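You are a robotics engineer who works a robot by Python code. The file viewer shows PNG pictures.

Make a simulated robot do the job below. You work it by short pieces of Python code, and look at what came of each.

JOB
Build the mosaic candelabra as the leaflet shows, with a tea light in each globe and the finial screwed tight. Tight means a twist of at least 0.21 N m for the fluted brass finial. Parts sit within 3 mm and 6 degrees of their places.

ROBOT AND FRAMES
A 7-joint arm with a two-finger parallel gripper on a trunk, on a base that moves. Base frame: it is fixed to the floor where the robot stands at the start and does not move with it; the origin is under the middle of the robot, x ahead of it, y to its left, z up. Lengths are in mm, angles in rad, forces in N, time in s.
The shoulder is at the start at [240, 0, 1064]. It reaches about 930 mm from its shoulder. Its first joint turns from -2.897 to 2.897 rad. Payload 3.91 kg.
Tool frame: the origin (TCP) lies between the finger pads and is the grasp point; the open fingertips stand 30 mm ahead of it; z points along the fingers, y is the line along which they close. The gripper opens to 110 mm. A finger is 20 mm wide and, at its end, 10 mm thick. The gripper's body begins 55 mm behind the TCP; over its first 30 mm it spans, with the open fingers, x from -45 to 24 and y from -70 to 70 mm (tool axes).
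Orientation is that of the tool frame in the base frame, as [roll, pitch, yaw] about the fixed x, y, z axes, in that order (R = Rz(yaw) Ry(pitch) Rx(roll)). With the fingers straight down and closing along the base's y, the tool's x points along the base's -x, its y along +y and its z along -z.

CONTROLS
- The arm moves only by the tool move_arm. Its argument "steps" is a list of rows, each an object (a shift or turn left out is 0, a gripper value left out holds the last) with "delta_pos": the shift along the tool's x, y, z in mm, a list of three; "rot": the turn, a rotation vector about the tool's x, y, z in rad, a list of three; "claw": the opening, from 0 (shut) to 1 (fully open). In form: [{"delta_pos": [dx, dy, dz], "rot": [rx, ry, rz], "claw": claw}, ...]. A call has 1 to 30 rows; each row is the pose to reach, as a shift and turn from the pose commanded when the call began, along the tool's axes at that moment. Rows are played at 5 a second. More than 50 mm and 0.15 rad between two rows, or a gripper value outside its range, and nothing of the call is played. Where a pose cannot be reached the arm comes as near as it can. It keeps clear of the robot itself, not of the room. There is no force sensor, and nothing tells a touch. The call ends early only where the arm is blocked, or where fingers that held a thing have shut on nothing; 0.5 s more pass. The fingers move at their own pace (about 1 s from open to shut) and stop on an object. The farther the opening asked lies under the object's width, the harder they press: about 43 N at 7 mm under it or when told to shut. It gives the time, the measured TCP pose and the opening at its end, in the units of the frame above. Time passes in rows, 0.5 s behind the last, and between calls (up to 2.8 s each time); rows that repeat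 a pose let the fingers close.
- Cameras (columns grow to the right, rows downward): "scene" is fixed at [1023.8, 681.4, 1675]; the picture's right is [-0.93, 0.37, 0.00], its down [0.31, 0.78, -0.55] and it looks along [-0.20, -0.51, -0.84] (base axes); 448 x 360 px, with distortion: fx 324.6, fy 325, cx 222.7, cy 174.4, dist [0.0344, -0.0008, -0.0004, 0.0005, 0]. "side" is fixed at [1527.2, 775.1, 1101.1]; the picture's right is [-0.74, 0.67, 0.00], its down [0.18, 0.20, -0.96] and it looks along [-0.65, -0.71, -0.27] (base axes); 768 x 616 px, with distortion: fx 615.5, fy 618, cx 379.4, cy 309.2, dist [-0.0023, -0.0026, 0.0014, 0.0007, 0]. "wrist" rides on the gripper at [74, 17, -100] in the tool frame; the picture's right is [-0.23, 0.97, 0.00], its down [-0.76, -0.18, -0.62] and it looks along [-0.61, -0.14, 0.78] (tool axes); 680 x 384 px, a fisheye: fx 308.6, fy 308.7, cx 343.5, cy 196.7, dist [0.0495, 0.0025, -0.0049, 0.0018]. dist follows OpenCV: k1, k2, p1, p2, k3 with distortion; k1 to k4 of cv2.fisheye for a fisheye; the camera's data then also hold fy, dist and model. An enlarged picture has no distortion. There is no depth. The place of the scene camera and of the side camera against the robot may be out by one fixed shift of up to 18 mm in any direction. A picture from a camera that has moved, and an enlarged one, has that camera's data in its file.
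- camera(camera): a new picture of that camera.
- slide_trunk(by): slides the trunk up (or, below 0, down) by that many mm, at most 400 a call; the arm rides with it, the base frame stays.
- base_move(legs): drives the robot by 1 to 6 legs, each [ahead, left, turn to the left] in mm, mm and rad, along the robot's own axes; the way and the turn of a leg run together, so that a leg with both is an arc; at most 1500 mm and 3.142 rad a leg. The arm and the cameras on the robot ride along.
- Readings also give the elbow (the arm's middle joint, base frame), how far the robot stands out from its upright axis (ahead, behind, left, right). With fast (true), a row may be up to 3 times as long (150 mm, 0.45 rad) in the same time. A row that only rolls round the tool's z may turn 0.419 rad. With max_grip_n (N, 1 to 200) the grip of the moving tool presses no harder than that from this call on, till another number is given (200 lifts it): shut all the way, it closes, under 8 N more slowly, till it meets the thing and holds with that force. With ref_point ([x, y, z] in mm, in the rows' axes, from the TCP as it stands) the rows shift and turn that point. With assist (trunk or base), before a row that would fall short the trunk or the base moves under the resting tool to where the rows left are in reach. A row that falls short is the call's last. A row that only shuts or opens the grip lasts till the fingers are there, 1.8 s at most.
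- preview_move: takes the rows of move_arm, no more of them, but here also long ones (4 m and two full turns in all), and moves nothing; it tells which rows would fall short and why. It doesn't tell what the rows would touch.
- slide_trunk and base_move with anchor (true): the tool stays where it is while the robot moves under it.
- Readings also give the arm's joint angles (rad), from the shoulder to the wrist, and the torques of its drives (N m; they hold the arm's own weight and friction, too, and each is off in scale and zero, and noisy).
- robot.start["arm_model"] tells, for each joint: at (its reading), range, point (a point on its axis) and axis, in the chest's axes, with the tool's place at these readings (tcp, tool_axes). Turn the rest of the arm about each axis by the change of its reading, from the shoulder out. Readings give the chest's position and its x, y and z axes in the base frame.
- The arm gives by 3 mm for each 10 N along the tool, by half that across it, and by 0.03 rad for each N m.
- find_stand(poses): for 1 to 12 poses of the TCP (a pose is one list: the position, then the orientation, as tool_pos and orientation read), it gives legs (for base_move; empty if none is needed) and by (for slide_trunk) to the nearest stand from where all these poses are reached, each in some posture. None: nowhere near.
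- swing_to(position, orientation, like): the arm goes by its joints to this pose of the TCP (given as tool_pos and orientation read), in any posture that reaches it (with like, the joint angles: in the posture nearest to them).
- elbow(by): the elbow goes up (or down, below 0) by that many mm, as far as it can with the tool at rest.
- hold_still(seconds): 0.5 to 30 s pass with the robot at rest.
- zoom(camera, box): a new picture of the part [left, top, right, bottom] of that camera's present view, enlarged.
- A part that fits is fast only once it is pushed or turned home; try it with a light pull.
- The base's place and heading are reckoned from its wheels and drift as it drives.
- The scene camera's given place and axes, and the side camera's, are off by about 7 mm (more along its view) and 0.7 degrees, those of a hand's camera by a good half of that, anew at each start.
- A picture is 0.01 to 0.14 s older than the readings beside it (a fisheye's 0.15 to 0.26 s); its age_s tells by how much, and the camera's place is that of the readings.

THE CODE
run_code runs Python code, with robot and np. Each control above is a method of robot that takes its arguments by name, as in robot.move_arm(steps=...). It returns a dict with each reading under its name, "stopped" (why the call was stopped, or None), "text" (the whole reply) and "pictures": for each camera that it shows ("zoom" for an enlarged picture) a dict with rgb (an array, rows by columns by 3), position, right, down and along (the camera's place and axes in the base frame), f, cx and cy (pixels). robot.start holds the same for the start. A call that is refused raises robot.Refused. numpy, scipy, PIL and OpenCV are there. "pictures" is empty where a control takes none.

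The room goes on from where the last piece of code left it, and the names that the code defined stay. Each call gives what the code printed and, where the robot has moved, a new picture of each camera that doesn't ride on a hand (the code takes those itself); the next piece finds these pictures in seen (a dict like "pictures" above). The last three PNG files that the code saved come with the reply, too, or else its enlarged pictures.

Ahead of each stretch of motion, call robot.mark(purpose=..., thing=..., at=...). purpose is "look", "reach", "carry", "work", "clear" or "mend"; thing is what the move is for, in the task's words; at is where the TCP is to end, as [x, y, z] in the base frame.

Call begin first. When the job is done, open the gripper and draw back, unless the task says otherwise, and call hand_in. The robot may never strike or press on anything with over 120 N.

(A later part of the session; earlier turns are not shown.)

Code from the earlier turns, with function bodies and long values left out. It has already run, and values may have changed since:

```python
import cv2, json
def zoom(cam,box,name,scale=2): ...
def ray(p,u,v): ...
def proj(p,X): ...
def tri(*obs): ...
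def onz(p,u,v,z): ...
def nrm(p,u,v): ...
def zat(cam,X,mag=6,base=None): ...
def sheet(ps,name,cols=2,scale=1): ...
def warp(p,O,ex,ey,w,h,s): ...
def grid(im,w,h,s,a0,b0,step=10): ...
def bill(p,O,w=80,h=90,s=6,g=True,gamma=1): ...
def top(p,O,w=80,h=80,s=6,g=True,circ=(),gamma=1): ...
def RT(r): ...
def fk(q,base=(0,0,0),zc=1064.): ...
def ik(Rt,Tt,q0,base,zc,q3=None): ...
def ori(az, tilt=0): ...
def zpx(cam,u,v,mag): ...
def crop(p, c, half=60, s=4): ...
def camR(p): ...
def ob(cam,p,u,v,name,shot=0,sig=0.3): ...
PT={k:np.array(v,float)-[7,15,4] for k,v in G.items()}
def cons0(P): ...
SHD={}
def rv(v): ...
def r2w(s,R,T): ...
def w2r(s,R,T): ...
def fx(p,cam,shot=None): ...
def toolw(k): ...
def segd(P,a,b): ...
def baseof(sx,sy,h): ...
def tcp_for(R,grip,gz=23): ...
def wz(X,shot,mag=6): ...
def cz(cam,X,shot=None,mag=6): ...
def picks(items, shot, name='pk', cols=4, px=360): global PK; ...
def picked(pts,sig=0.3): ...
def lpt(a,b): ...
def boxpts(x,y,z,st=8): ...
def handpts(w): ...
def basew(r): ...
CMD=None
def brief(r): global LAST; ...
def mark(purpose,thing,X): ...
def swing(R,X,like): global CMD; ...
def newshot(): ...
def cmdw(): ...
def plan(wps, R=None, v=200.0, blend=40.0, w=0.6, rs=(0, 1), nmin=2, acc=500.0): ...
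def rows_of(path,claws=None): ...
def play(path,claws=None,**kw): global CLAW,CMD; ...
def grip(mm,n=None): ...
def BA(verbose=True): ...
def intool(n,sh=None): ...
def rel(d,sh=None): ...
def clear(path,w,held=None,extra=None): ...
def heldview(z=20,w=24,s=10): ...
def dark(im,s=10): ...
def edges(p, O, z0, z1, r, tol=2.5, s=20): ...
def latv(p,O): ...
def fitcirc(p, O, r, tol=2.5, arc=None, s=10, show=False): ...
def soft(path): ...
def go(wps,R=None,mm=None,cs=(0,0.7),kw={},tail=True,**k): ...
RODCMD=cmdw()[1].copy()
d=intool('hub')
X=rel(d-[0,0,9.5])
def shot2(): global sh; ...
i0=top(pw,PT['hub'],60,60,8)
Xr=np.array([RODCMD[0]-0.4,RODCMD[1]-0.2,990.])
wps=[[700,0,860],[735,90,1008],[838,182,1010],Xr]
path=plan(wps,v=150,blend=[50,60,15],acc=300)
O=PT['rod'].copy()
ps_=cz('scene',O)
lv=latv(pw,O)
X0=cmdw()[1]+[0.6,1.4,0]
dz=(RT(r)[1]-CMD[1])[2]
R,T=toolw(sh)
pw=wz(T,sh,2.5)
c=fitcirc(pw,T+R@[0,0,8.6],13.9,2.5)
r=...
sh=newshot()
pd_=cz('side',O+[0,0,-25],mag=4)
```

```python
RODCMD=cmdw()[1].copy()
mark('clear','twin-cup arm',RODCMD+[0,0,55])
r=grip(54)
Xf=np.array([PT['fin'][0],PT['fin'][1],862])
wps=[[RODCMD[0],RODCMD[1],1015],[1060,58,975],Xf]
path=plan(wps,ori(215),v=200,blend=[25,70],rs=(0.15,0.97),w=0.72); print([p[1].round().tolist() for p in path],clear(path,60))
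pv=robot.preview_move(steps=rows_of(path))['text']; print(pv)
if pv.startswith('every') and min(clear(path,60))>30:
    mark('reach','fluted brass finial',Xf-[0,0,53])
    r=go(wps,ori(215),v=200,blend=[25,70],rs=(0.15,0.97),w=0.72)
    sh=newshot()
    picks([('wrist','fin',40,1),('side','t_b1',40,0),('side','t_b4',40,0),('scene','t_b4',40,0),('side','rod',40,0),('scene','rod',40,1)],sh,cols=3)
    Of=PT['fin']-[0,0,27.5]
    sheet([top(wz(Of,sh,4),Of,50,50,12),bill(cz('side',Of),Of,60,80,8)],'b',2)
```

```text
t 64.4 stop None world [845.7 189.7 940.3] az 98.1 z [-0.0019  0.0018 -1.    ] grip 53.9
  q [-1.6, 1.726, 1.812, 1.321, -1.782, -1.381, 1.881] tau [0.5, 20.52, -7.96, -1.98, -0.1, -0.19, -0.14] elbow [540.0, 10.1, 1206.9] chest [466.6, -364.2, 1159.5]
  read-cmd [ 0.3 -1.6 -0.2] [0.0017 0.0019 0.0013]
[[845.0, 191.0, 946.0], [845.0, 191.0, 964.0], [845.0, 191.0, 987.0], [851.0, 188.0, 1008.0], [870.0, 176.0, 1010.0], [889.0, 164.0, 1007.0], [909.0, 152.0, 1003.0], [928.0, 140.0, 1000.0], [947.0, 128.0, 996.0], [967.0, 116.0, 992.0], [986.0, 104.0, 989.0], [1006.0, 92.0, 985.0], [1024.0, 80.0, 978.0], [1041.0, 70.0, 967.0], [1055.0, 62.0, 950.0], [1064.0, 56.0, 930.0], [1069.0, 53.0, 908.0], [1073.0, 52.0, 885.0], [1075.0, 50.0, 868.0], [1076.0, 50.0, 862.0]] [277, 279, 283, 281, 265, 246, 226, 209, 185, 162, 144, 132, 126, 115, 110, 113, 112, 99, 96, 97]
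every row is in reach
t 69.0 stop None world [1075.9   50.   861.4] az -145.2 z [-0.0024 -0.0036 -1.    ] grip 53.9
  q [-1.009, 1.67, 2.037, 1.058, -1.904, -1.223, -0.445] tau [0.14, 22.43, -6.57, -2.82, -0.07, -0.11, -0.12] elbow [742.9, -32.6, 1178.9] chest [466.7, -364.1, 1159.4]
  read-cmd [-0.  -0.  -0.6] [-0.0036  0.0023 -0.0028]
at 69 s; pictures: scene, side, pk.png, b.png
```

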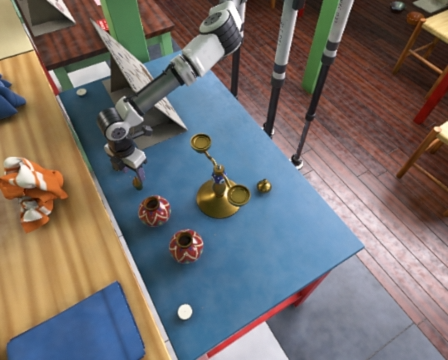

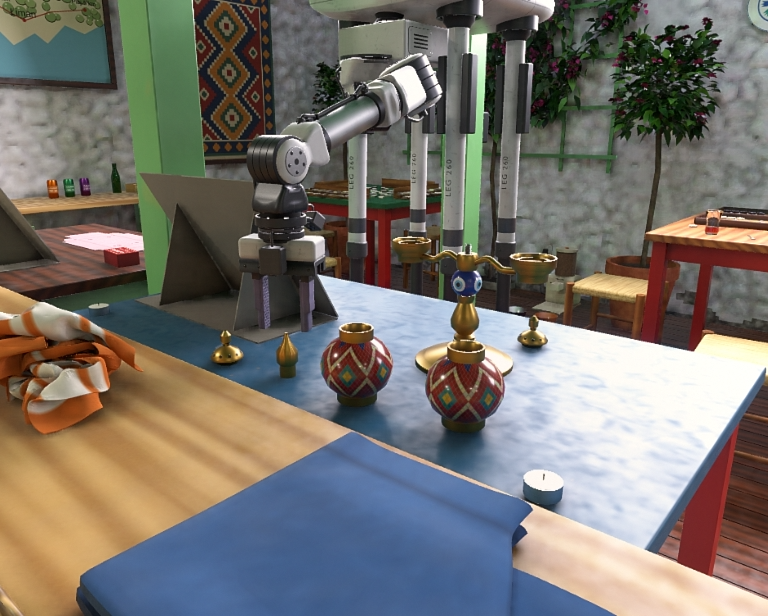

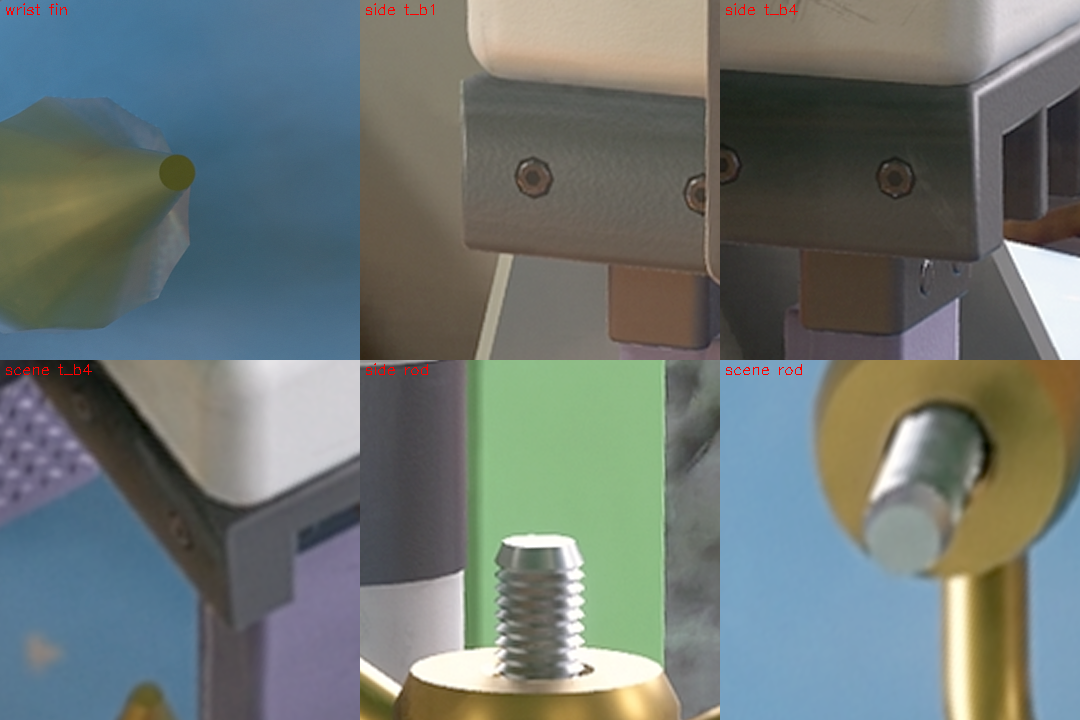

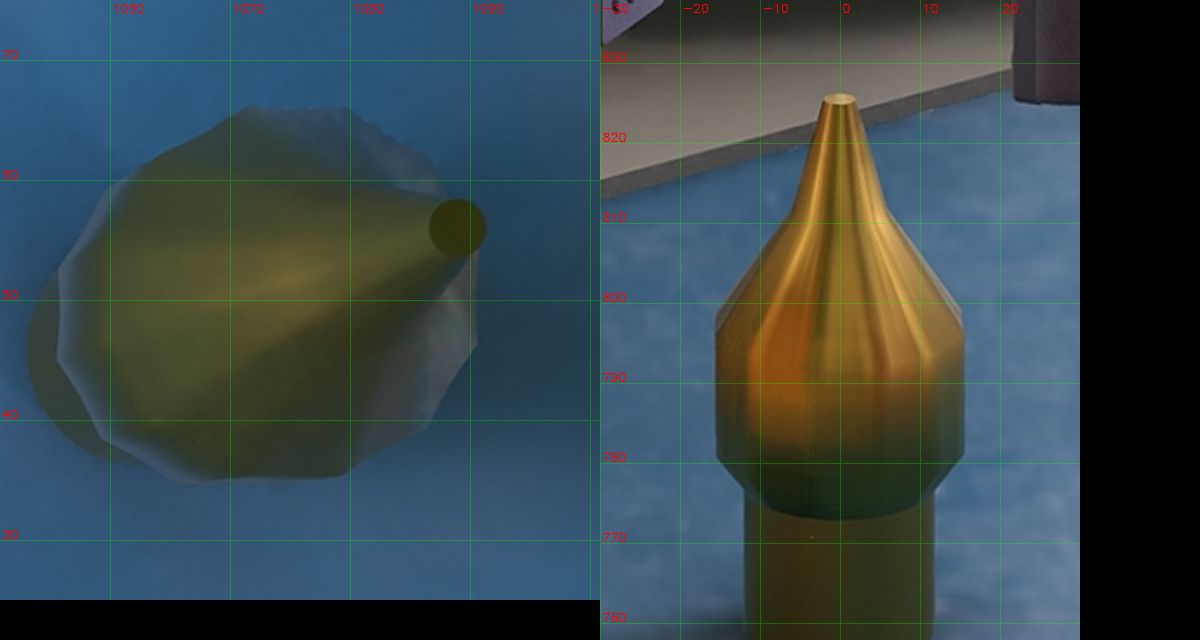

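```python
picked([(177,173),(533.5,177),(895.5,177.5),(179,530)])
BA(False); d=intool('fin'); print(PT['fin'],d,PT['rod'],PT['spA'])
X=rel(d-[0,0,-17])
mark('reach','fluted brass finial',X)
r=go([X],ori(211),v=90,mm=44)
shot2()
pw=wz(PT['fin'],sh,5); c=fitcirc(pw,PT['fin'],2,1.9); print(c,intool(c[0]))
i0=top(pw,PT['fin'],30,30,16); Of=PT['fin']-[0,0,27.5]; pd_=cz('side',Of); e=edges(pd_,Of,763,770,12,2); print(e)
if abs(e[0])<1 and abs(e[1]-24)<1.5:
    r=grip(23,25); shot2()
pw=wz(PT['fin'],sh,5); c=fitcirc(pw,PT['fin'],2,1.9); print(c,intool(c[0]))
sheet([i0,top(pw,PT['fin'],30,30,16),bill(cz('side',Of),Of,60,80,6)],'a',3)
```

```text
res ('scene', 0, 't_b1') 0.82
cost 44.5 wrist [-1.5957e+00 -1.8930e-01 -4.0360e+00  2.0000e-03 -3.6000e-03  2.4000e-03] stand [ 4.5434 -5.923  -0.0076] shot [ 1.647e-01 -7.186e-01  1.647e-01  3.000e-04  1.000e-04  2.000e-04]
[1076.04364004   49.91552041  825.23973833] [-0.49795331  0.86490114 36.32222006] [845.4147249  189.58932573 945.93084435] [1093.47014022   -4.97686008  759.47503106]
t 70.5 stop None world [1076.5   51.   809. ] az -148.9 z [-6.e-04 -1.e-03 -1.e+00] grip 43.6
  q [-0.977, 1.592, 2.079, 0.997, -1.883, -1.162, -0.358] tau [0.57, 23.37, -6.26, -2.53, -0.12, -0.17, -0.18] elbow [752.9, -38.2, 1147.3] chest [465.6, -362.7, 1156.0]
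  read-cmd [0.6 0.4 0.3] [-0.001   0.0005  0.001 ]
(array([1076.35,   51.32,  825.24]), np.float64(2.05), 1.0) [ -0.30853822   1.06653097 -16.07588115]
(np.float64(-0.18), np.float64(23.74))
t 71.7 stop None world [1076.5   51.   809.1] az -148.9 z [-6.e-04 -1.e-03 -1.e+00] grip 31.2
  q [-0.977, 1.592, 2.079, 0.997, -1.883, -1.162, -0.358] tau [0.84, 22.81, -6.23, -2.71, -0.14, -0.22, -0.15] elbow [752.9, -38.2, 1147.3] chest [465.6, -362.7, 1156.0]
  read-cmd [0.6 0.4 0.4] [-0.001   0.0005  0.001 ]
(array([1076.97,   50.27,  825.24]), np.float64(2.04), 0.97) [ -0.29784934  -0.15277913 -15.97553855]
at 72 s; pictures: scene, side, a.png
```

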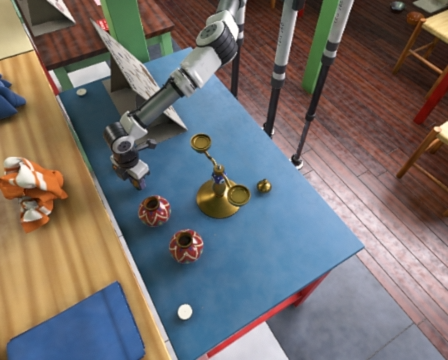

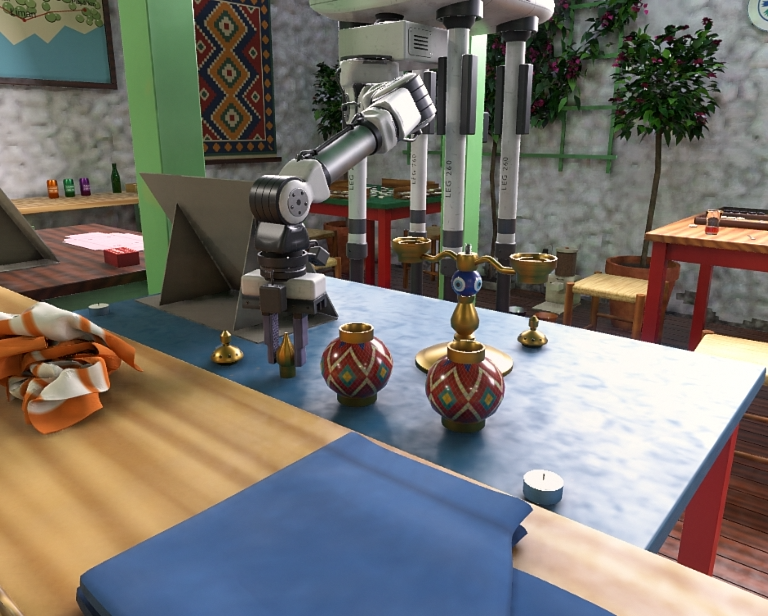

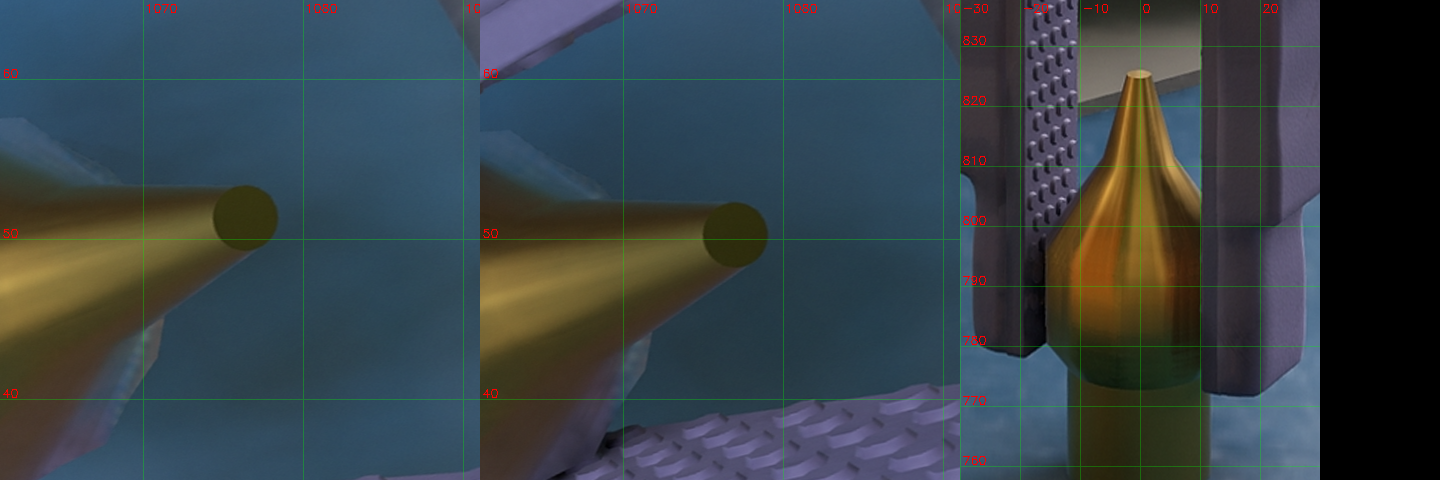

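```python
Xr=np.array([845.1,190.3,1003.])
wps=[[1074,52,985],[860,182,1028],Xr]
path=plan(wps,ori(364),v=200,blend=[90,20],rs=(0.04,1),w=0.72); print([p[1].round().tolist() for p in path],clear(path,32))
pv=robot.preview_move(steps=rows_of(path))['text']; print(pv)
if pv.startswith('every') and min(clear(path,32))>30:
    mark('carry','fluted brass finial',Xr-[0,0,10])
    r=go(wps,ori(364),v=200,blend=[90,20],rs=(0.04,1),w=0.72)
    sh=newshot(); O=PT['rod'].copy(); R,T=toolw(sh)
    pd_=cz('side',O+[0,0,20]); ps_=cz('scene',O); pw=wz(O+[0,0,25],sh,2.5)
    c=fitcirc(pw,T+R@[0,0,-16],2.04,1.5); lv=latv(pw,O)
    print(c,intool(c[0]),'tip lat',(c[0][:2]-O[:2])@lv,lv)
    print('side',edges(pd_,O,956,964,12,2),edges(pd_,O,934,941,4.7,1.5))
    sheet([bill(pd_,O+[0,0,20],80,120,6),bill(ps_,O+[0,0,5],80,120,6),bill(pw,O+[0,0,-20],120,240,3)],'a',3)
```

```text
[[1076.0, 51.0, 814.0], [1076.0, 51.0, 830.0], [1075.0, 51.0, 852.0], [1075.0, 51.0, 873.0], [1075.0, 51.0, 895.0], [1074.0, 52.0, 916.0], [1069.0, 55.0, 937.0], [1062.0, 60.0, 956.0], [1050.0, 67.0, 973.0], [1035.0, 76.0, 985.0], [1019.0, 86.0, 994.0], [1001.0, 96.0, 1000.0], [983.0, 107.0, 1003.0], [965.0, 118.0, 1007.0], [947.0, 129.0, 1011.0], [928.0, 140.0, 1014.0], [910.0, 151.0, 1018.0], [892.0, 162.0, 1022.0], [874.0, 173.0, 1025.0], [857.0, 184.0, 1020.0], [848.0, 189.0, 1007.0], [845.0, 190.0, 1003.0]] [111, 106, 95, 85, 80, 80, 80, 80, 85, 93, 103, 113, 125, 138, 154, 171, 190, 211, 234, 255, 264, 266]
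every row is in reach
t 76.6 stop None world [ 845.6  191.3 1002.3] az 3.9 z [-2.0e-04  2.6e-03 -1.0e+00] grip 31.2
  q [-1.574, 1.932, 1.93, 1.316, -2.021, -1.339, -2.702] tau [1.15, 21.57, -7.47, -4.04, -0.08, -0.24, -0.16] elbow [549.0, -4.5, 1274.8] chest [466.6, -362.8, 1158.6]
  read-cmd [ 0.5  1.  -0.7] [ 0.0026  0.0002 -0.0014]
(array([ 845.45,  191.42, 1018.3 ]), np.float64(2.05), 1.0) [ -0.16415459  -0.16645866 -15.9996222 ] tip lat 1.811961434860512 [0.16292274 0.98663883]
side (np.float64(0.97), np.float64(25.8)) (np.float64(0.41), np.float64(8.64))
at 77 s; pictures: scene, side, a.png
```

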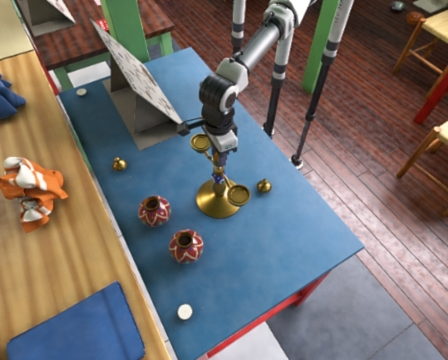

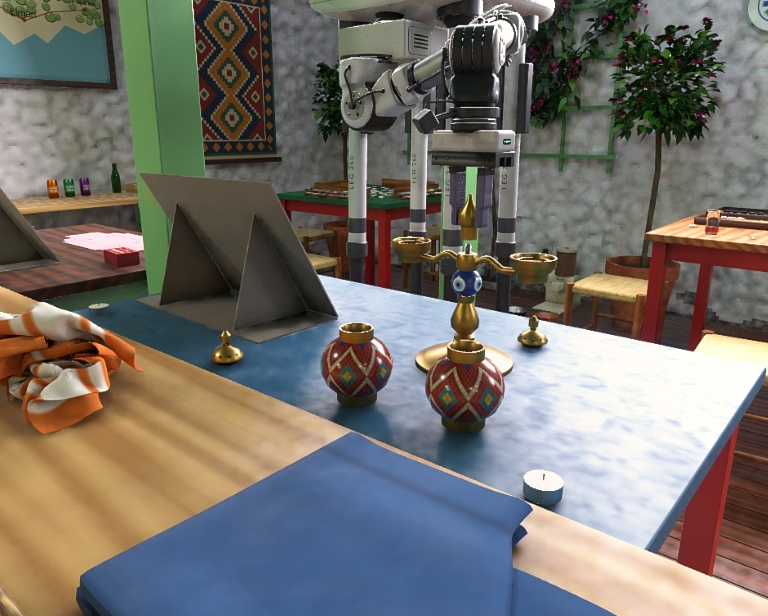

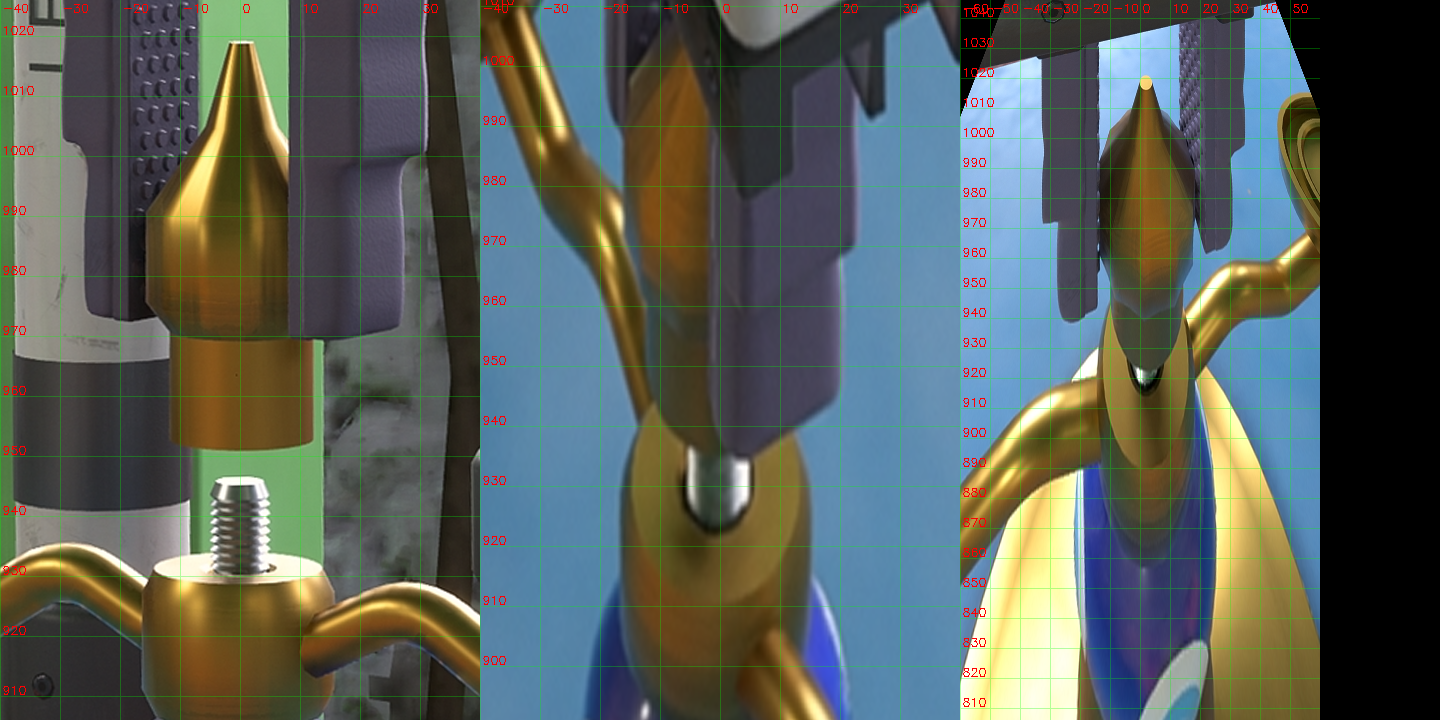

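```python
def finz(p):
    im=bill(p,np.array([O[0],O[1],1005.]),2,40,20,g=False).astype(float).mean(1); pr=im[:,1]-im[:,0]
    pr=cv2.GaussianBlur(pr[:,None],(0,0),2)[:,0]; i=np.argmax(pr<pr[:40].mean()/2); return round(1025-i/20,2)
print(finz(pd_))
X0=cmdw()[1].copy()
mark('carry','fluted brass finial',X0-[0,0,14])
ims=[]
for dz_ in [11,14,17]:
    r=go([X0-[0,0,dz_]],v=20,tail=False); sh=newshot()
    pd_=cz('side',O+[0,0,20]); fz=finz(pd_); print(dz_,fz); ims.append(bill(pd_,O+[0,0,20],70,120,6))
    if (RT(r)[1]-CMD[1])[2]>1.0 and r['joint torques'][1]<20: break
sheet(ims,'a',3)
```

```text
1019.2
t 78.0 stop None world [845.6 190.  991.9] az 3.9 z [-2.0e-04  2.6e-03 -1.0e+00] grip 31.2
  q [-1.573, 1.918, 1.937, 1.319, -2.007, -1.326, -2.705] tau [0.22, 20.48, -7.62, -3.93, -0.08, -0.13, -0.16] elbow [549.5, -3.9, 1271.2] chest [466.7, -362.8, 1158.6]
  read-cmd [ 0.5 -0.3 -0.1] [ 0.0026  0.0002 -0.0014]
11 1009.0
t 78.6 stop None world [845.1 190.9 989. ] az 3.9 z [-2.0e-04  2.6e-03 -1.0e+00] grip 31.2
  q [-1.573, 1.913, 1.937, 1.319, -2.005, -1.325, -2.707] tau [0.74, 20.97, -7.74, -3.91, -0.12, -0.12, -0.14] elbow [551.5, -5.6, 1269.2] chest [466.7, -362.7, 1158.5]
  read-cmd [0.  0.6 0. ] [ 0.0026  0.0002 -0.0014]
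14 1006.0
t 79.0 stop None world [846.  190.4 988.1] az 4.0 z [-0.0021  0.0015 -1.    ] grip 31.2
  q [-1.573, 1.909, 1.941, 1.321, -2.002, -1.323, -2.709] tau [0.96, 20.02, -7.66, -4.1, 0.06, 0.1, -0.1] elbow [551.5, -6.3, 1267.2] chest [466.6, -362.8, 1158.6]
  read-cmd [0.9 0.1 2.1] [ 0.0014  0.0021 -0.0004]
17 1003.7
at 79 s; pictures: scene, side, a.png
```

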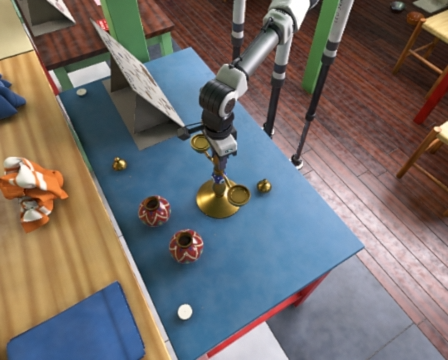

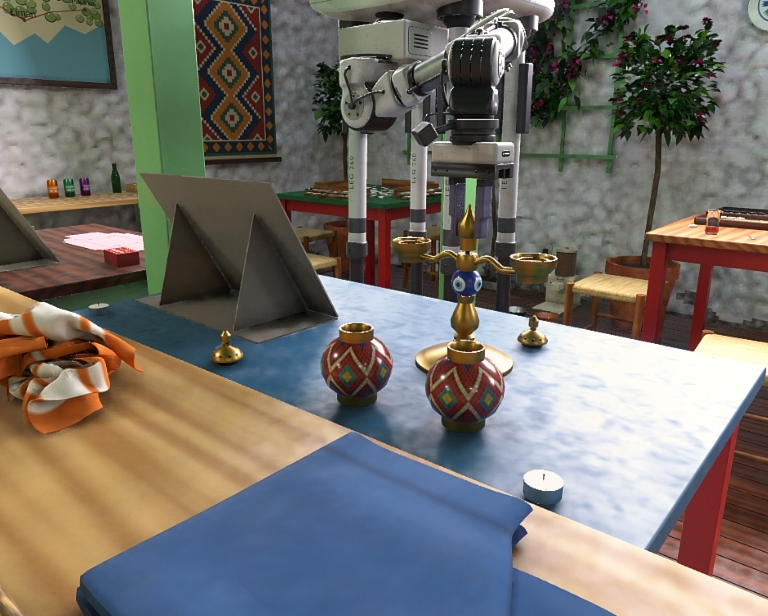

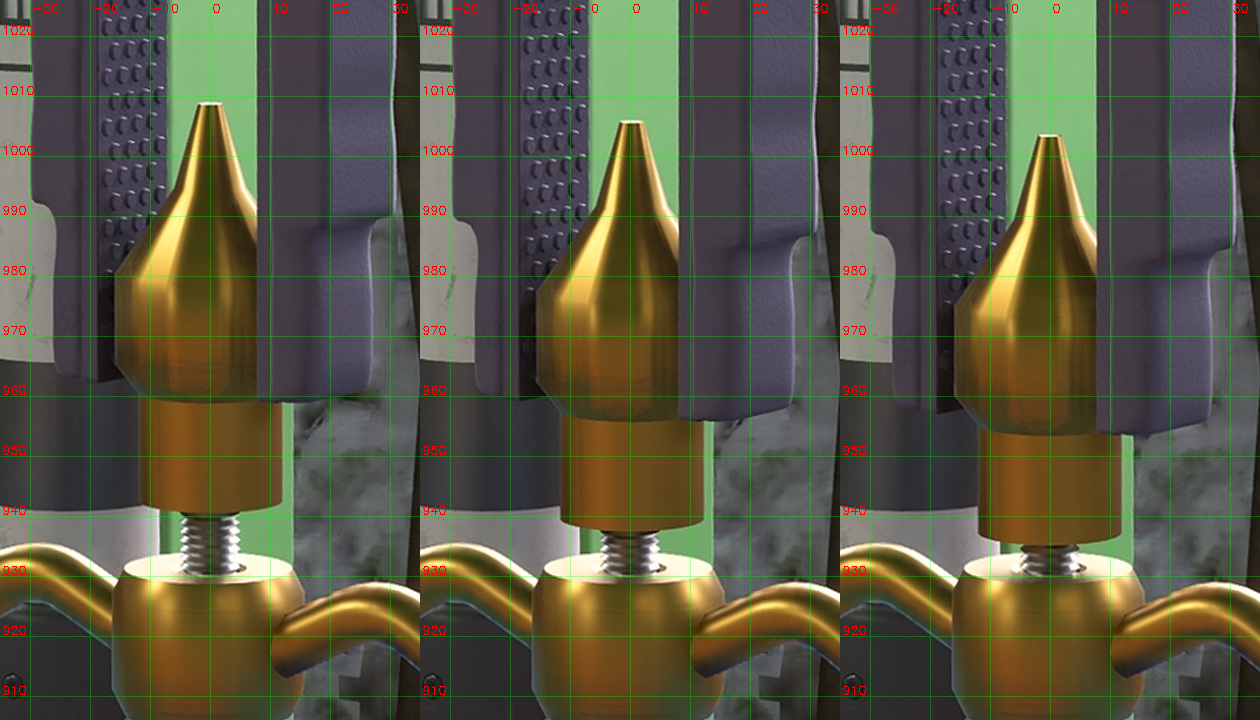

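```python
def turn(ang,dz,step=0.3,claw=None,kw={},tail=True):
    R_,T_=cmdw(); n=max(2,int(np.ceil(abs(ang)/step))+1)
    w=np.ones(n); w[0]=0.5; w[-1]=0.5; u=np.cumsum(w)/w.sum()
    if tail: u=np.r_[u[:-1],1-(1-u[-2])*0.15,1]
    path=[(rv([0,0,-ang*x])@R_,T_+[0,0,dz*min(1,x)]) for x in u]
    return play(path,None if claw is None else [claw/110]*len(path),**kw)
def armaz():
    p=cz('side',O+[-14,104,-10]); out=[]
    return p
def fstate():
    global sh
    sh=newshot(); p=cz('side',O+[0,0,15],mag=4); R,T=toolw(sh); pw=wz(T+R@[0,0,-5],sh,4); c=fitcirc(pw,T+R@[0,0,-16],2.04,1.5)
    print('   tip z',finz(p),'tip in tool',intool(c[0]).round(2),c[1])
    Of=T+R@[0,0,11.5]
    return bill(p,O+[0,0,15],240,120,4),warp(pw,Of,R[:,0],-R[:,1],48,48,10)
mark('work','fluted brass finial',X0-[0,0,21])
r=go([X0-[0,0,18.5]],v=20,tail=False,nmin=1); a0=fstate()
r=turn(np.radians(135),-0.7); a1=fstate()
sheet([a0[0],a1[0]],'a',1); sheet([a0[1],a1[1]],'b',2)
```

```text
t 79.6 stop None world [846.1 190.4 988. ] az 4.0 z [-0.0021  0.0015 -1.    ] grip 31.0
  q [-1.569, 1.908, 1.941, 1.318, -2.002, -1.325, -2.709] tau [2.38, 18.34, -7.08, -3.38, -0.12, 0.83, -0.12] elbow [548.8, -5.4, 1268.0] chest [466.2, -363.2, 1158.7]
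  read-cmd [1.  0.1 3.5] [ 0.0014  0.0021 -0.0004]
   tip z 1003.75 tip in tool [ -0.25  -0.12 -16.  ] 2.04
t 81.9 stop None world [846.3 189.5 986.7] az -131.1 z [ 0.0022  0.0034 -1.    ] grip 31.0
  q [-1.613, 1.777, 1.751, 1.323, -1.815, -1.447, -0.4] tau [-0.09, 18.1, -6.54, -2.41, 0.15, -0.52, -0.13] elbow [536.5, 5.3, 1228.6] chest [466.0, -363.1, 1158.7]
  read-cmd [ 1.2 -0.8  2.9] [ 0.0034 -0.0022 -0.0012]
   tip z 1003.15 tip in tool [ -0.25  -0.13 -16.  ] 2.04
at 82 s; pictures: scene, side, a.png, b.png
```

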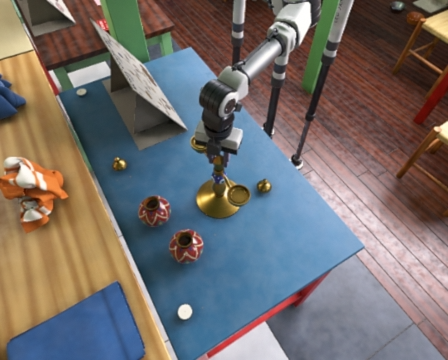

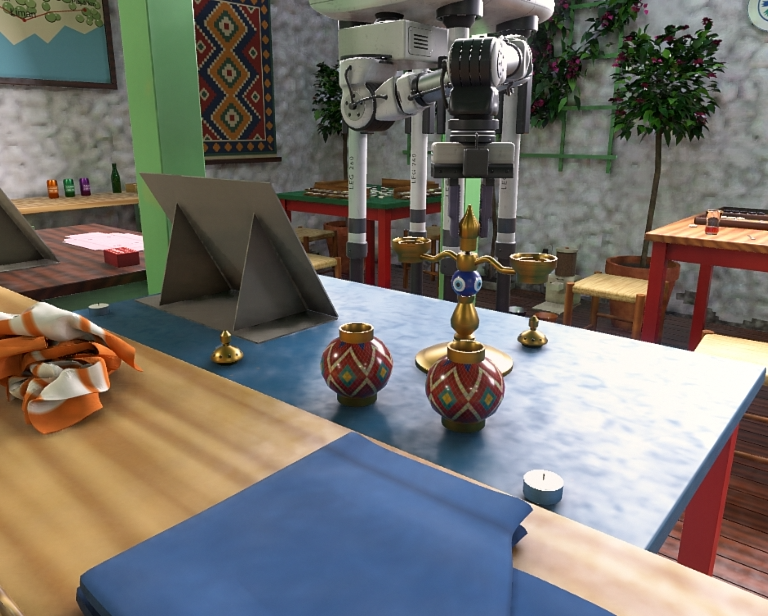

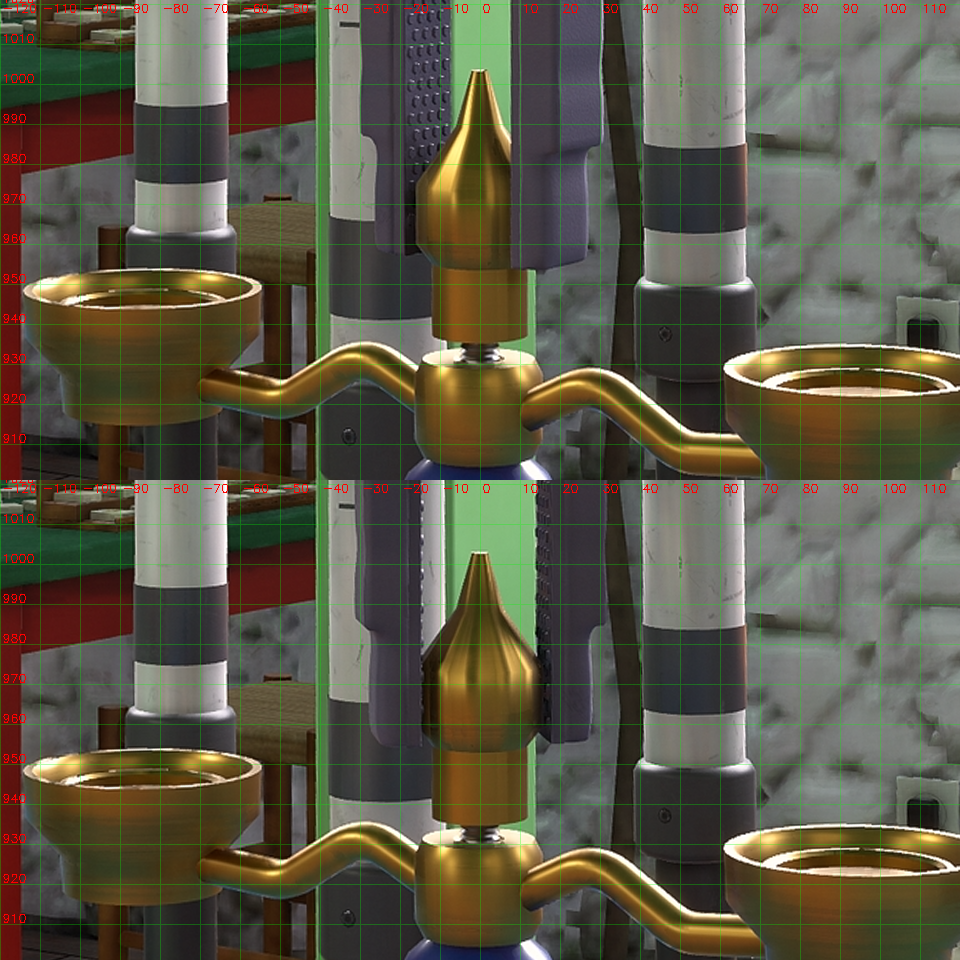

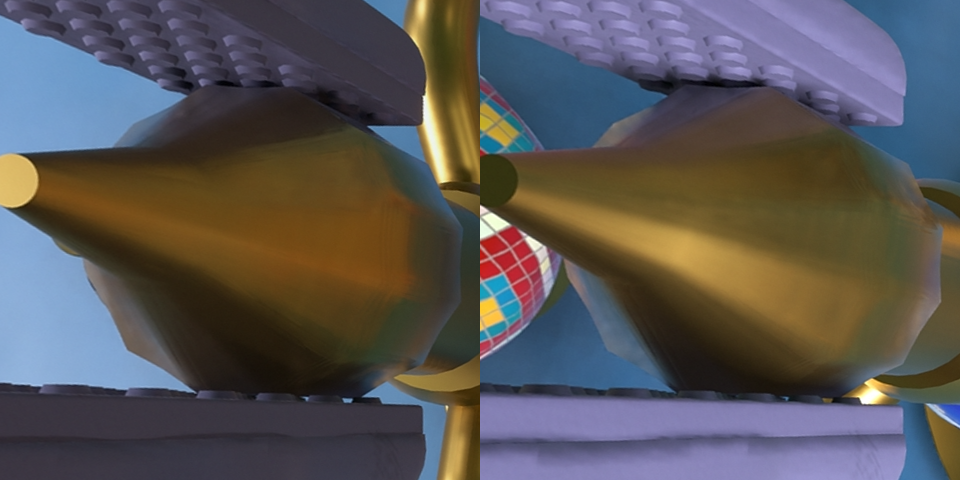

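```python
r=turn(3.2,-0.6,step=0.36); a0=fstate()
sheet([a0[0],a0[1]],'a',2)
```

```text
t 84.3 stop None world [845.2 189.  984.9] az 45.7 z [-0.001  -0.0033 -1.    ] grip 31.0
  q [-1.621, 1.669, 1.614, 1.319, -1.677, -1.557, 2.782] tau [0.99, 18.28, -7.56, -0.72, -0.09, 0.0, -0.18] elbow [531.9, 8.3, 1191.4] chest [465.1, -363.2, 1159.9]
  read-cmd [ 0.1 -1.3  1.7] [-0.0033  0.0009  0.0006]
   tip z 1002.45 tip in tool [ -0.25  -0.13 -16.  ] 2.05
at 84 s; pictures: scene, side, a.png
```

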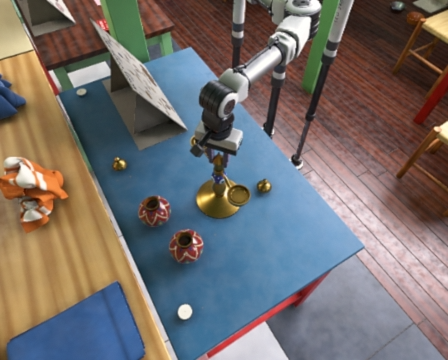

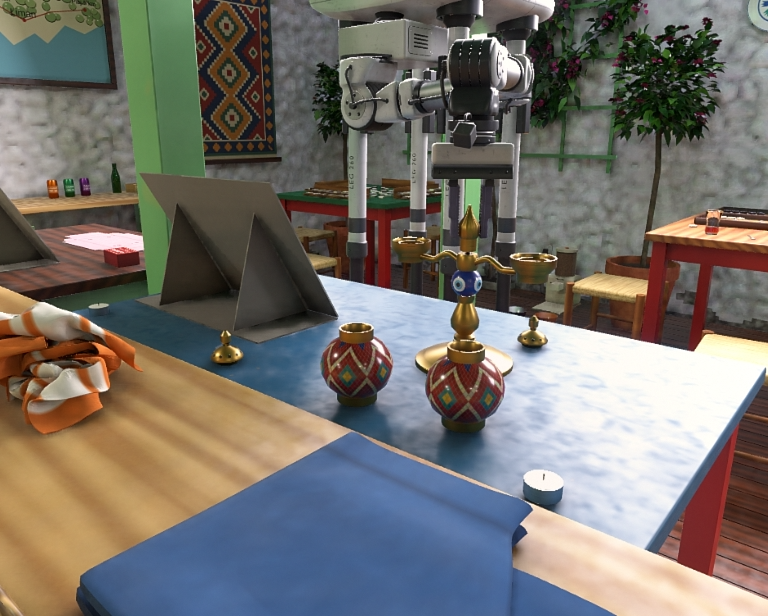

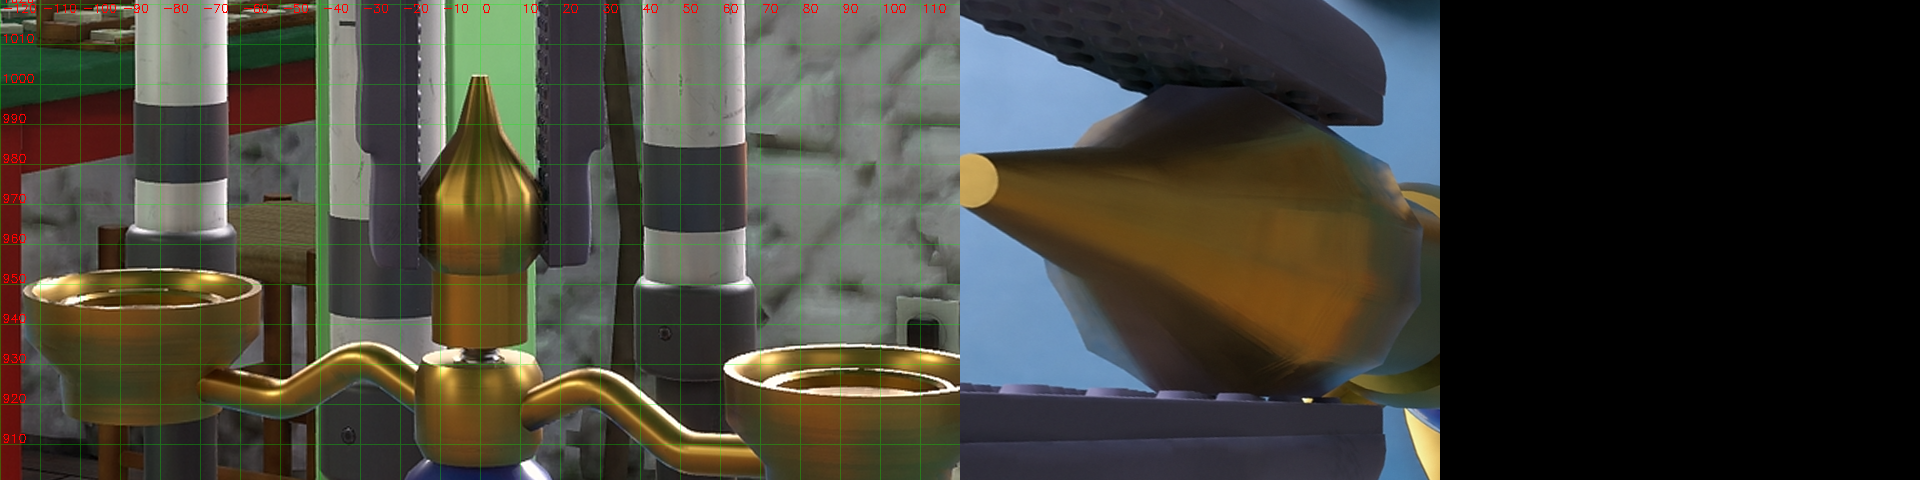

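```python
def rewind(deg=330,n=25):
    grip(42)
    turn(-np.radians(deg),0,step=0.41,tail=False)
    return grip(23,n)
mark('work','fluted brass finial',cmdw()[1]-[0,0,4])
r=rewind(); a0=fstate()
r=turn(np.radians(330),-1.5,step=0.38); a1=fstate()
sheet([a0[0],a1[0]],'a',1); sheet([a0[1],a1[1]],'b',2)
```

```text
t 85.0 stop None world [845.9 189.  983.6] az 45.6 z [-0.001  -0.0033 -1.    ] grip 41.9
  q [-1.621, 1.667, 1.616, 1.319, -1.676, -1.553, 2.784] tau [0.07, 20.31, -8.36, -0.77, -0.08, -0.09, -0.2] elbow [532.1, 9.7, 1193.2] chest [465.4, -363.0, 1159.8]
  read-cmd [ 0.8 -1.3  0.4] [-0.0033  0.0009 -0.0014]
t 88.6 stop None world [845.6 188.9 983.4] az 15.7 z [-0.0044 -0.0029 -1.    ] grip 41.9
  q [-1.566, 1.918, 1.963, 1.319, -2.021, -1.307, -2.908] tau [0.05, 20.37, -7.29, -3.76, -0.13, -0.25, -0.1] elbow [551.8, -6.6, 1268.7] chest [465.7, -362.8, 1157.8]
  read-cmd [ 0.5 -1.4  0.2] [-0.0029  0.0044  0.0002]
t 89.8 stop None world [845.4 189.1 983.4] az 15.7 z [-0.0044 -0.0029 -1.    ] grip 31.1
  q [-1.566, 1.918, 1.962, 1.319, -2.021, -1.307, -2.906] tau [0.68, 20.44, -7.43, -3.76, -0.17, -0.15, -0.15] elbow [551.8, -6.6, 1268.7] chest [465.6, -362.6, 1157.8]
  read-cmd [ 0.3 -1.2  0.2] [-0.0029  0.0044  0.0002]
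   tip z 1002.55 tip in tool [ -0.22  -0.09 -16.  ] 2.73
t 93.7 stop None world [844.6 189.6 982.9] az 45.7 z [-0.0017 -0.004  -1.    ] grip 31.1
  q [-1.621, 1.663, 1.62, 1.318, -1.676, -1.55, 2.784] tau [0.18, 19.59, -7.95, -1.65, 0.47, 0.23, -0.16] elbow [533.7, 11.6, 1191.8] chest [466.2, -362.4, 1161.1]
  read-cmd [-0.5 -0.7  1.2] [-0.004   0.0016  0.0006]
   tip z 1001.1 tip in tool [ -1.12  -0.32 -16.  ] 2.71
at 94 s; pictures: scene, side, a.png, b.png
```

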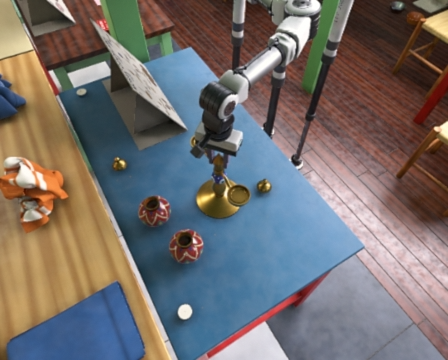

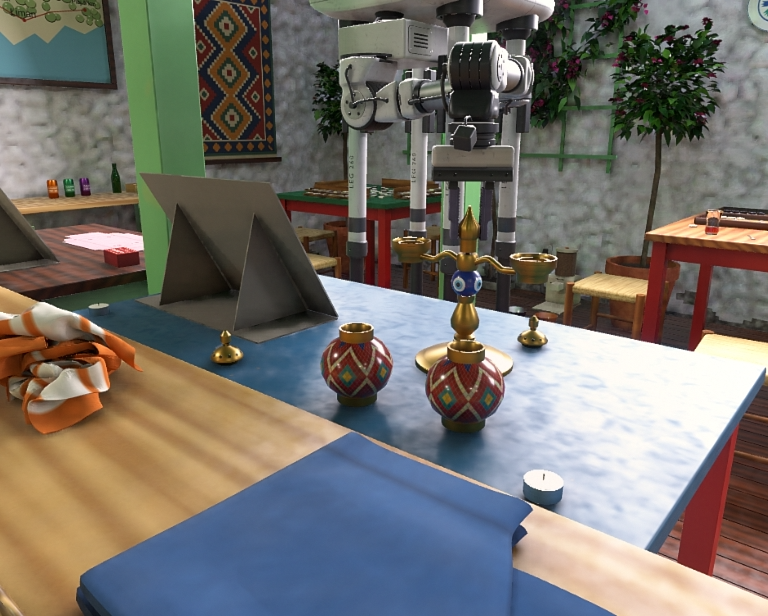

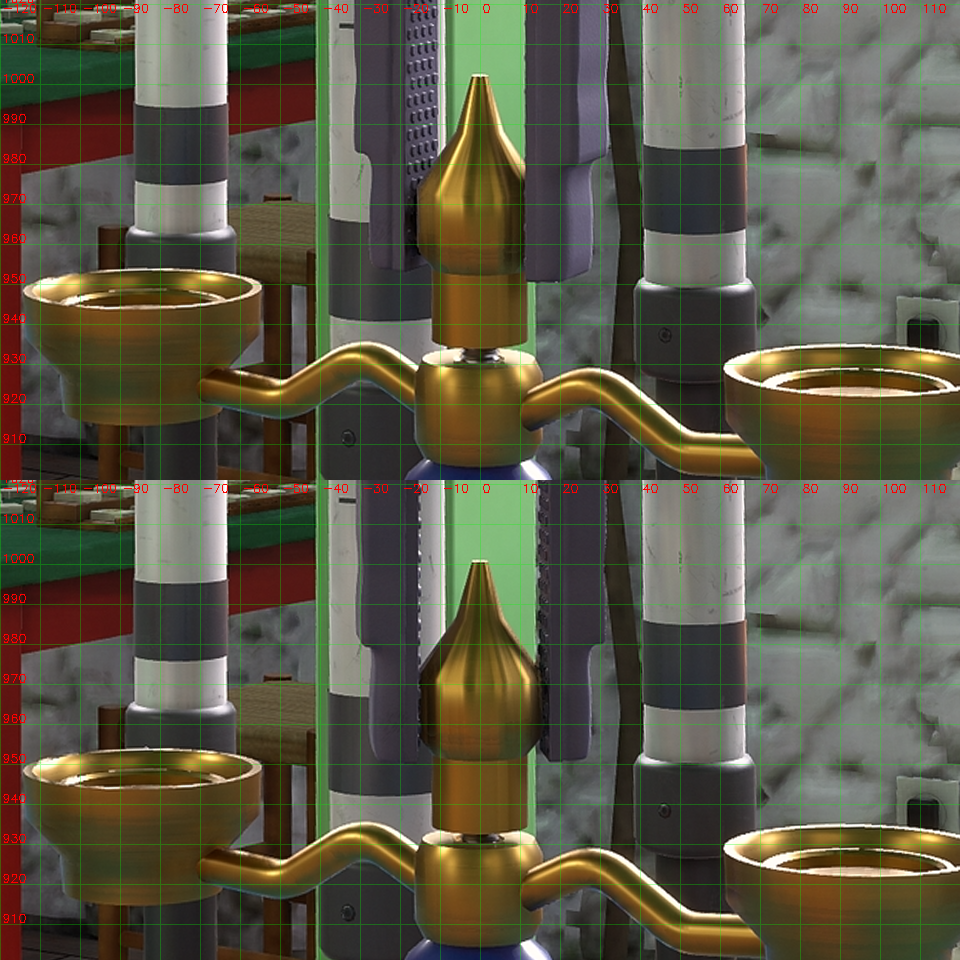

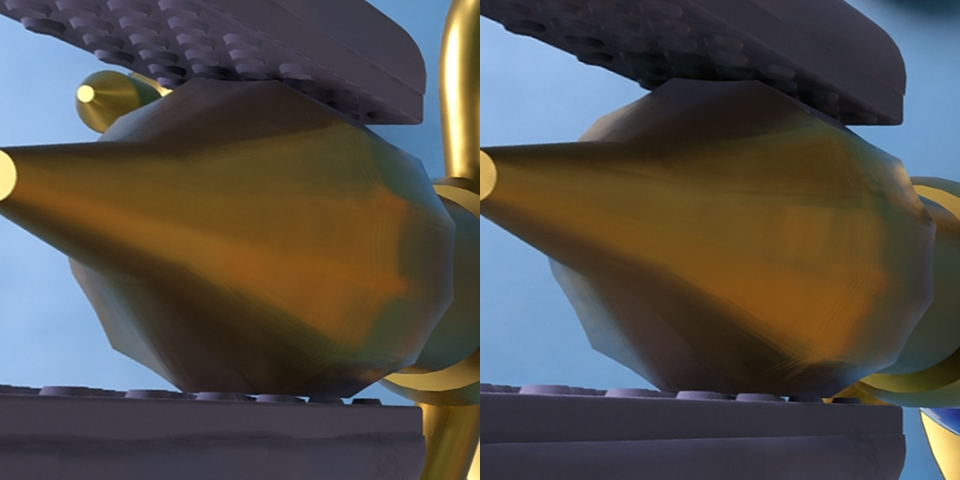

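```python
def fstate():
    global sh
    sh=newshot(); p=cz('side',O+[0,0,15],mag=4); R,T=toolw(sh); pw=wz(T+R@[0,0,-5],sh,4)
    print('   tip z',finz(p))
    Of=T+R@[0,0,10]
    return bill(p,O+[0,0,15],240,120,4),warp(pw,Of,R[:,0],-R[:,1],48,48,10),finz(p)
mark('work','fluted brass finial',cmdw()[1]-[0,0,3])
r=rewind()
r=turn(np.radians(330),-1.2,step=0.38); a0=fstate()
if r['joint torques'][6]<-0.08 and abs(a0[2]-999.7)<0.25:
    r=rewind()
    r=turn(np.radians(180),-0.7,step=0.38)
a1=fstate()
sheet([a0[0],a1[0]],'a',1); sheet([a0[1],a1[1]],'b',2)
```

```text
t 94.4 stop None world [845.5 190.2 980.9] az 45.6 z [ 0.0031  0.004  -1.    ] grip 42.2
  q [-1.625, 1.662, 1.62, 1.325, -1.67, -1.543, 2.782] tau [0.36, 21.06, -8.35, -0.88, -0.04, -0.07, -0.19] elbow [528.7, 7.7, 1191.8] chest [466.3, -362.0, 1161.0]
  read-cmd [ 0.4 -0.1 -0.8] [ 0.004  -0.003  -0.0014]
t 98.1 stop None world [845.9 189.7 981.3] az 15.8 z [-0.0037 -0.0017 -1.    ] grip 42.2
  q [-1.566, 1.909, 1.955, 1.318, -2.009, -1.311, -2.913] tau [0.13, 20.14, -7.29, -3.36, -0.06, -0.09, -0.1] elbow [552.3, -5.9, 1267.2] chest [465.6, -363.3, 1159.9]
  read-cmd [ 0.8 -0.6 -0.4] [-0.0017  0.0037  0.0022]
t 99.2 stop None world [845.8 189.8 981.2] az 15.7 z [-0.0034 -0.0026 -1.    ] grip 31.1
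  q [-1.567, 1.908, 1.955, 1.318, -2.009, -1.312, -2.911] tau [0.58, 20.49, -7.35, -3.57, -0.14, -0.16, -0.14] elbow [547.8, -5.5, 1264.1] chest [465.5, -363.3, 1160.0]
  read-cmd [ 0.7 -0.5 -0.5] [-0.0026  0.0034  0.0012]
t 103.1 stop None world [846.7 190.9 979.5] az 45.6 z [-3.0e-04 -1.1e-03 -1.0e+00] grip 30.9
  q [-1.623, 1.66, 1.62, 1.321, -1.672, -1.546, 2.78] tau [0.25, 20.31, -8.74, -0.8, -0.03, -0.12, -0.15] elbow [532.5, 6.6, 1190.9] chest [466.4, -362.8, 1159.1]
  read-cmd [ 1.6  0.6 -1. ] [-0.0011  0.0003 -0.0004]
   tip z 999.75
t 103.8 stop None world [846.7 190.9 979.5] az 45.6 z [-3.0e-04 -1.1e-03 -1.0e+00] grip 42.0
  q [-1.623, 1.66, 1.62, 1.321, -1.672, -1.546, 2.78] tau [0.61, 20.62, -8.35, -1.08, -0.14, -0.18, -0.18] elbow [532.5, 6.6, 1190.9] chest [466.3, -362.8, 1159.1]
  read-cmd [ 1.6  0.6 -1. ] [-0.0011  0.0003 -0.0004]
t 107.4 stop None world [846.9 189.3 980.1] az 15.6 z [-0.0027 -0.0014 -1.    ] grip 42.0
  q [-1.571, 1.899, 1.943, 1.323, -1.991, -1.316, -2.918] tau [0.64, 20.75, -7.3, -3.85, -0.05, -0.26, -0.12] elbow [547.9, -1.7, 1264.7] chest [466.2, -362.8, 1158.6]
  read-cmd [ 1.8 -1.  -0.4] [-0.0014  0.0027 -0.0008]
t 108.4 stop None world [846.8 189.6 980.1] az 15.7 z [-3.e-03 -2.e-04 -1.e+00] grip 31.3
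  q [-1.571, 1.897, 1.943, 1.321, -1.99, -1.316, -2.918] tau [0.77, 20.29, -7.38, -3.56, -0.14, -0.17, -0.17] elbow [547.9, -1.7, 1264.7] chest [466.3, -362.8, 1158.6]
  read-cmd [ 1.7 -0.7 -0.4] [-0.0003  0.003   0.0012]
t 110.9 stop None world [846.  189.6 980.3] az -164.4 z [ 0.0036 -0.0017 -1.    ] grip 31.3
  q [-1.618, 1.73, 1.71, 1.325, -1.763, -1.475, 0.175] tau [0.62, 20.08, -8.26, -2.14, 0.01, -0.39, -0.15] elbow [535.0, 5.3, 1211.7] chest [466.4, -362.8, 1158.6]
  read-cmd [ 0.9 -0.7  0.5] [-0.0017 -0.0036 -0.0002]
   tip z 998.9
at 111 s; pictures: scene, side, a.png, b.png
```

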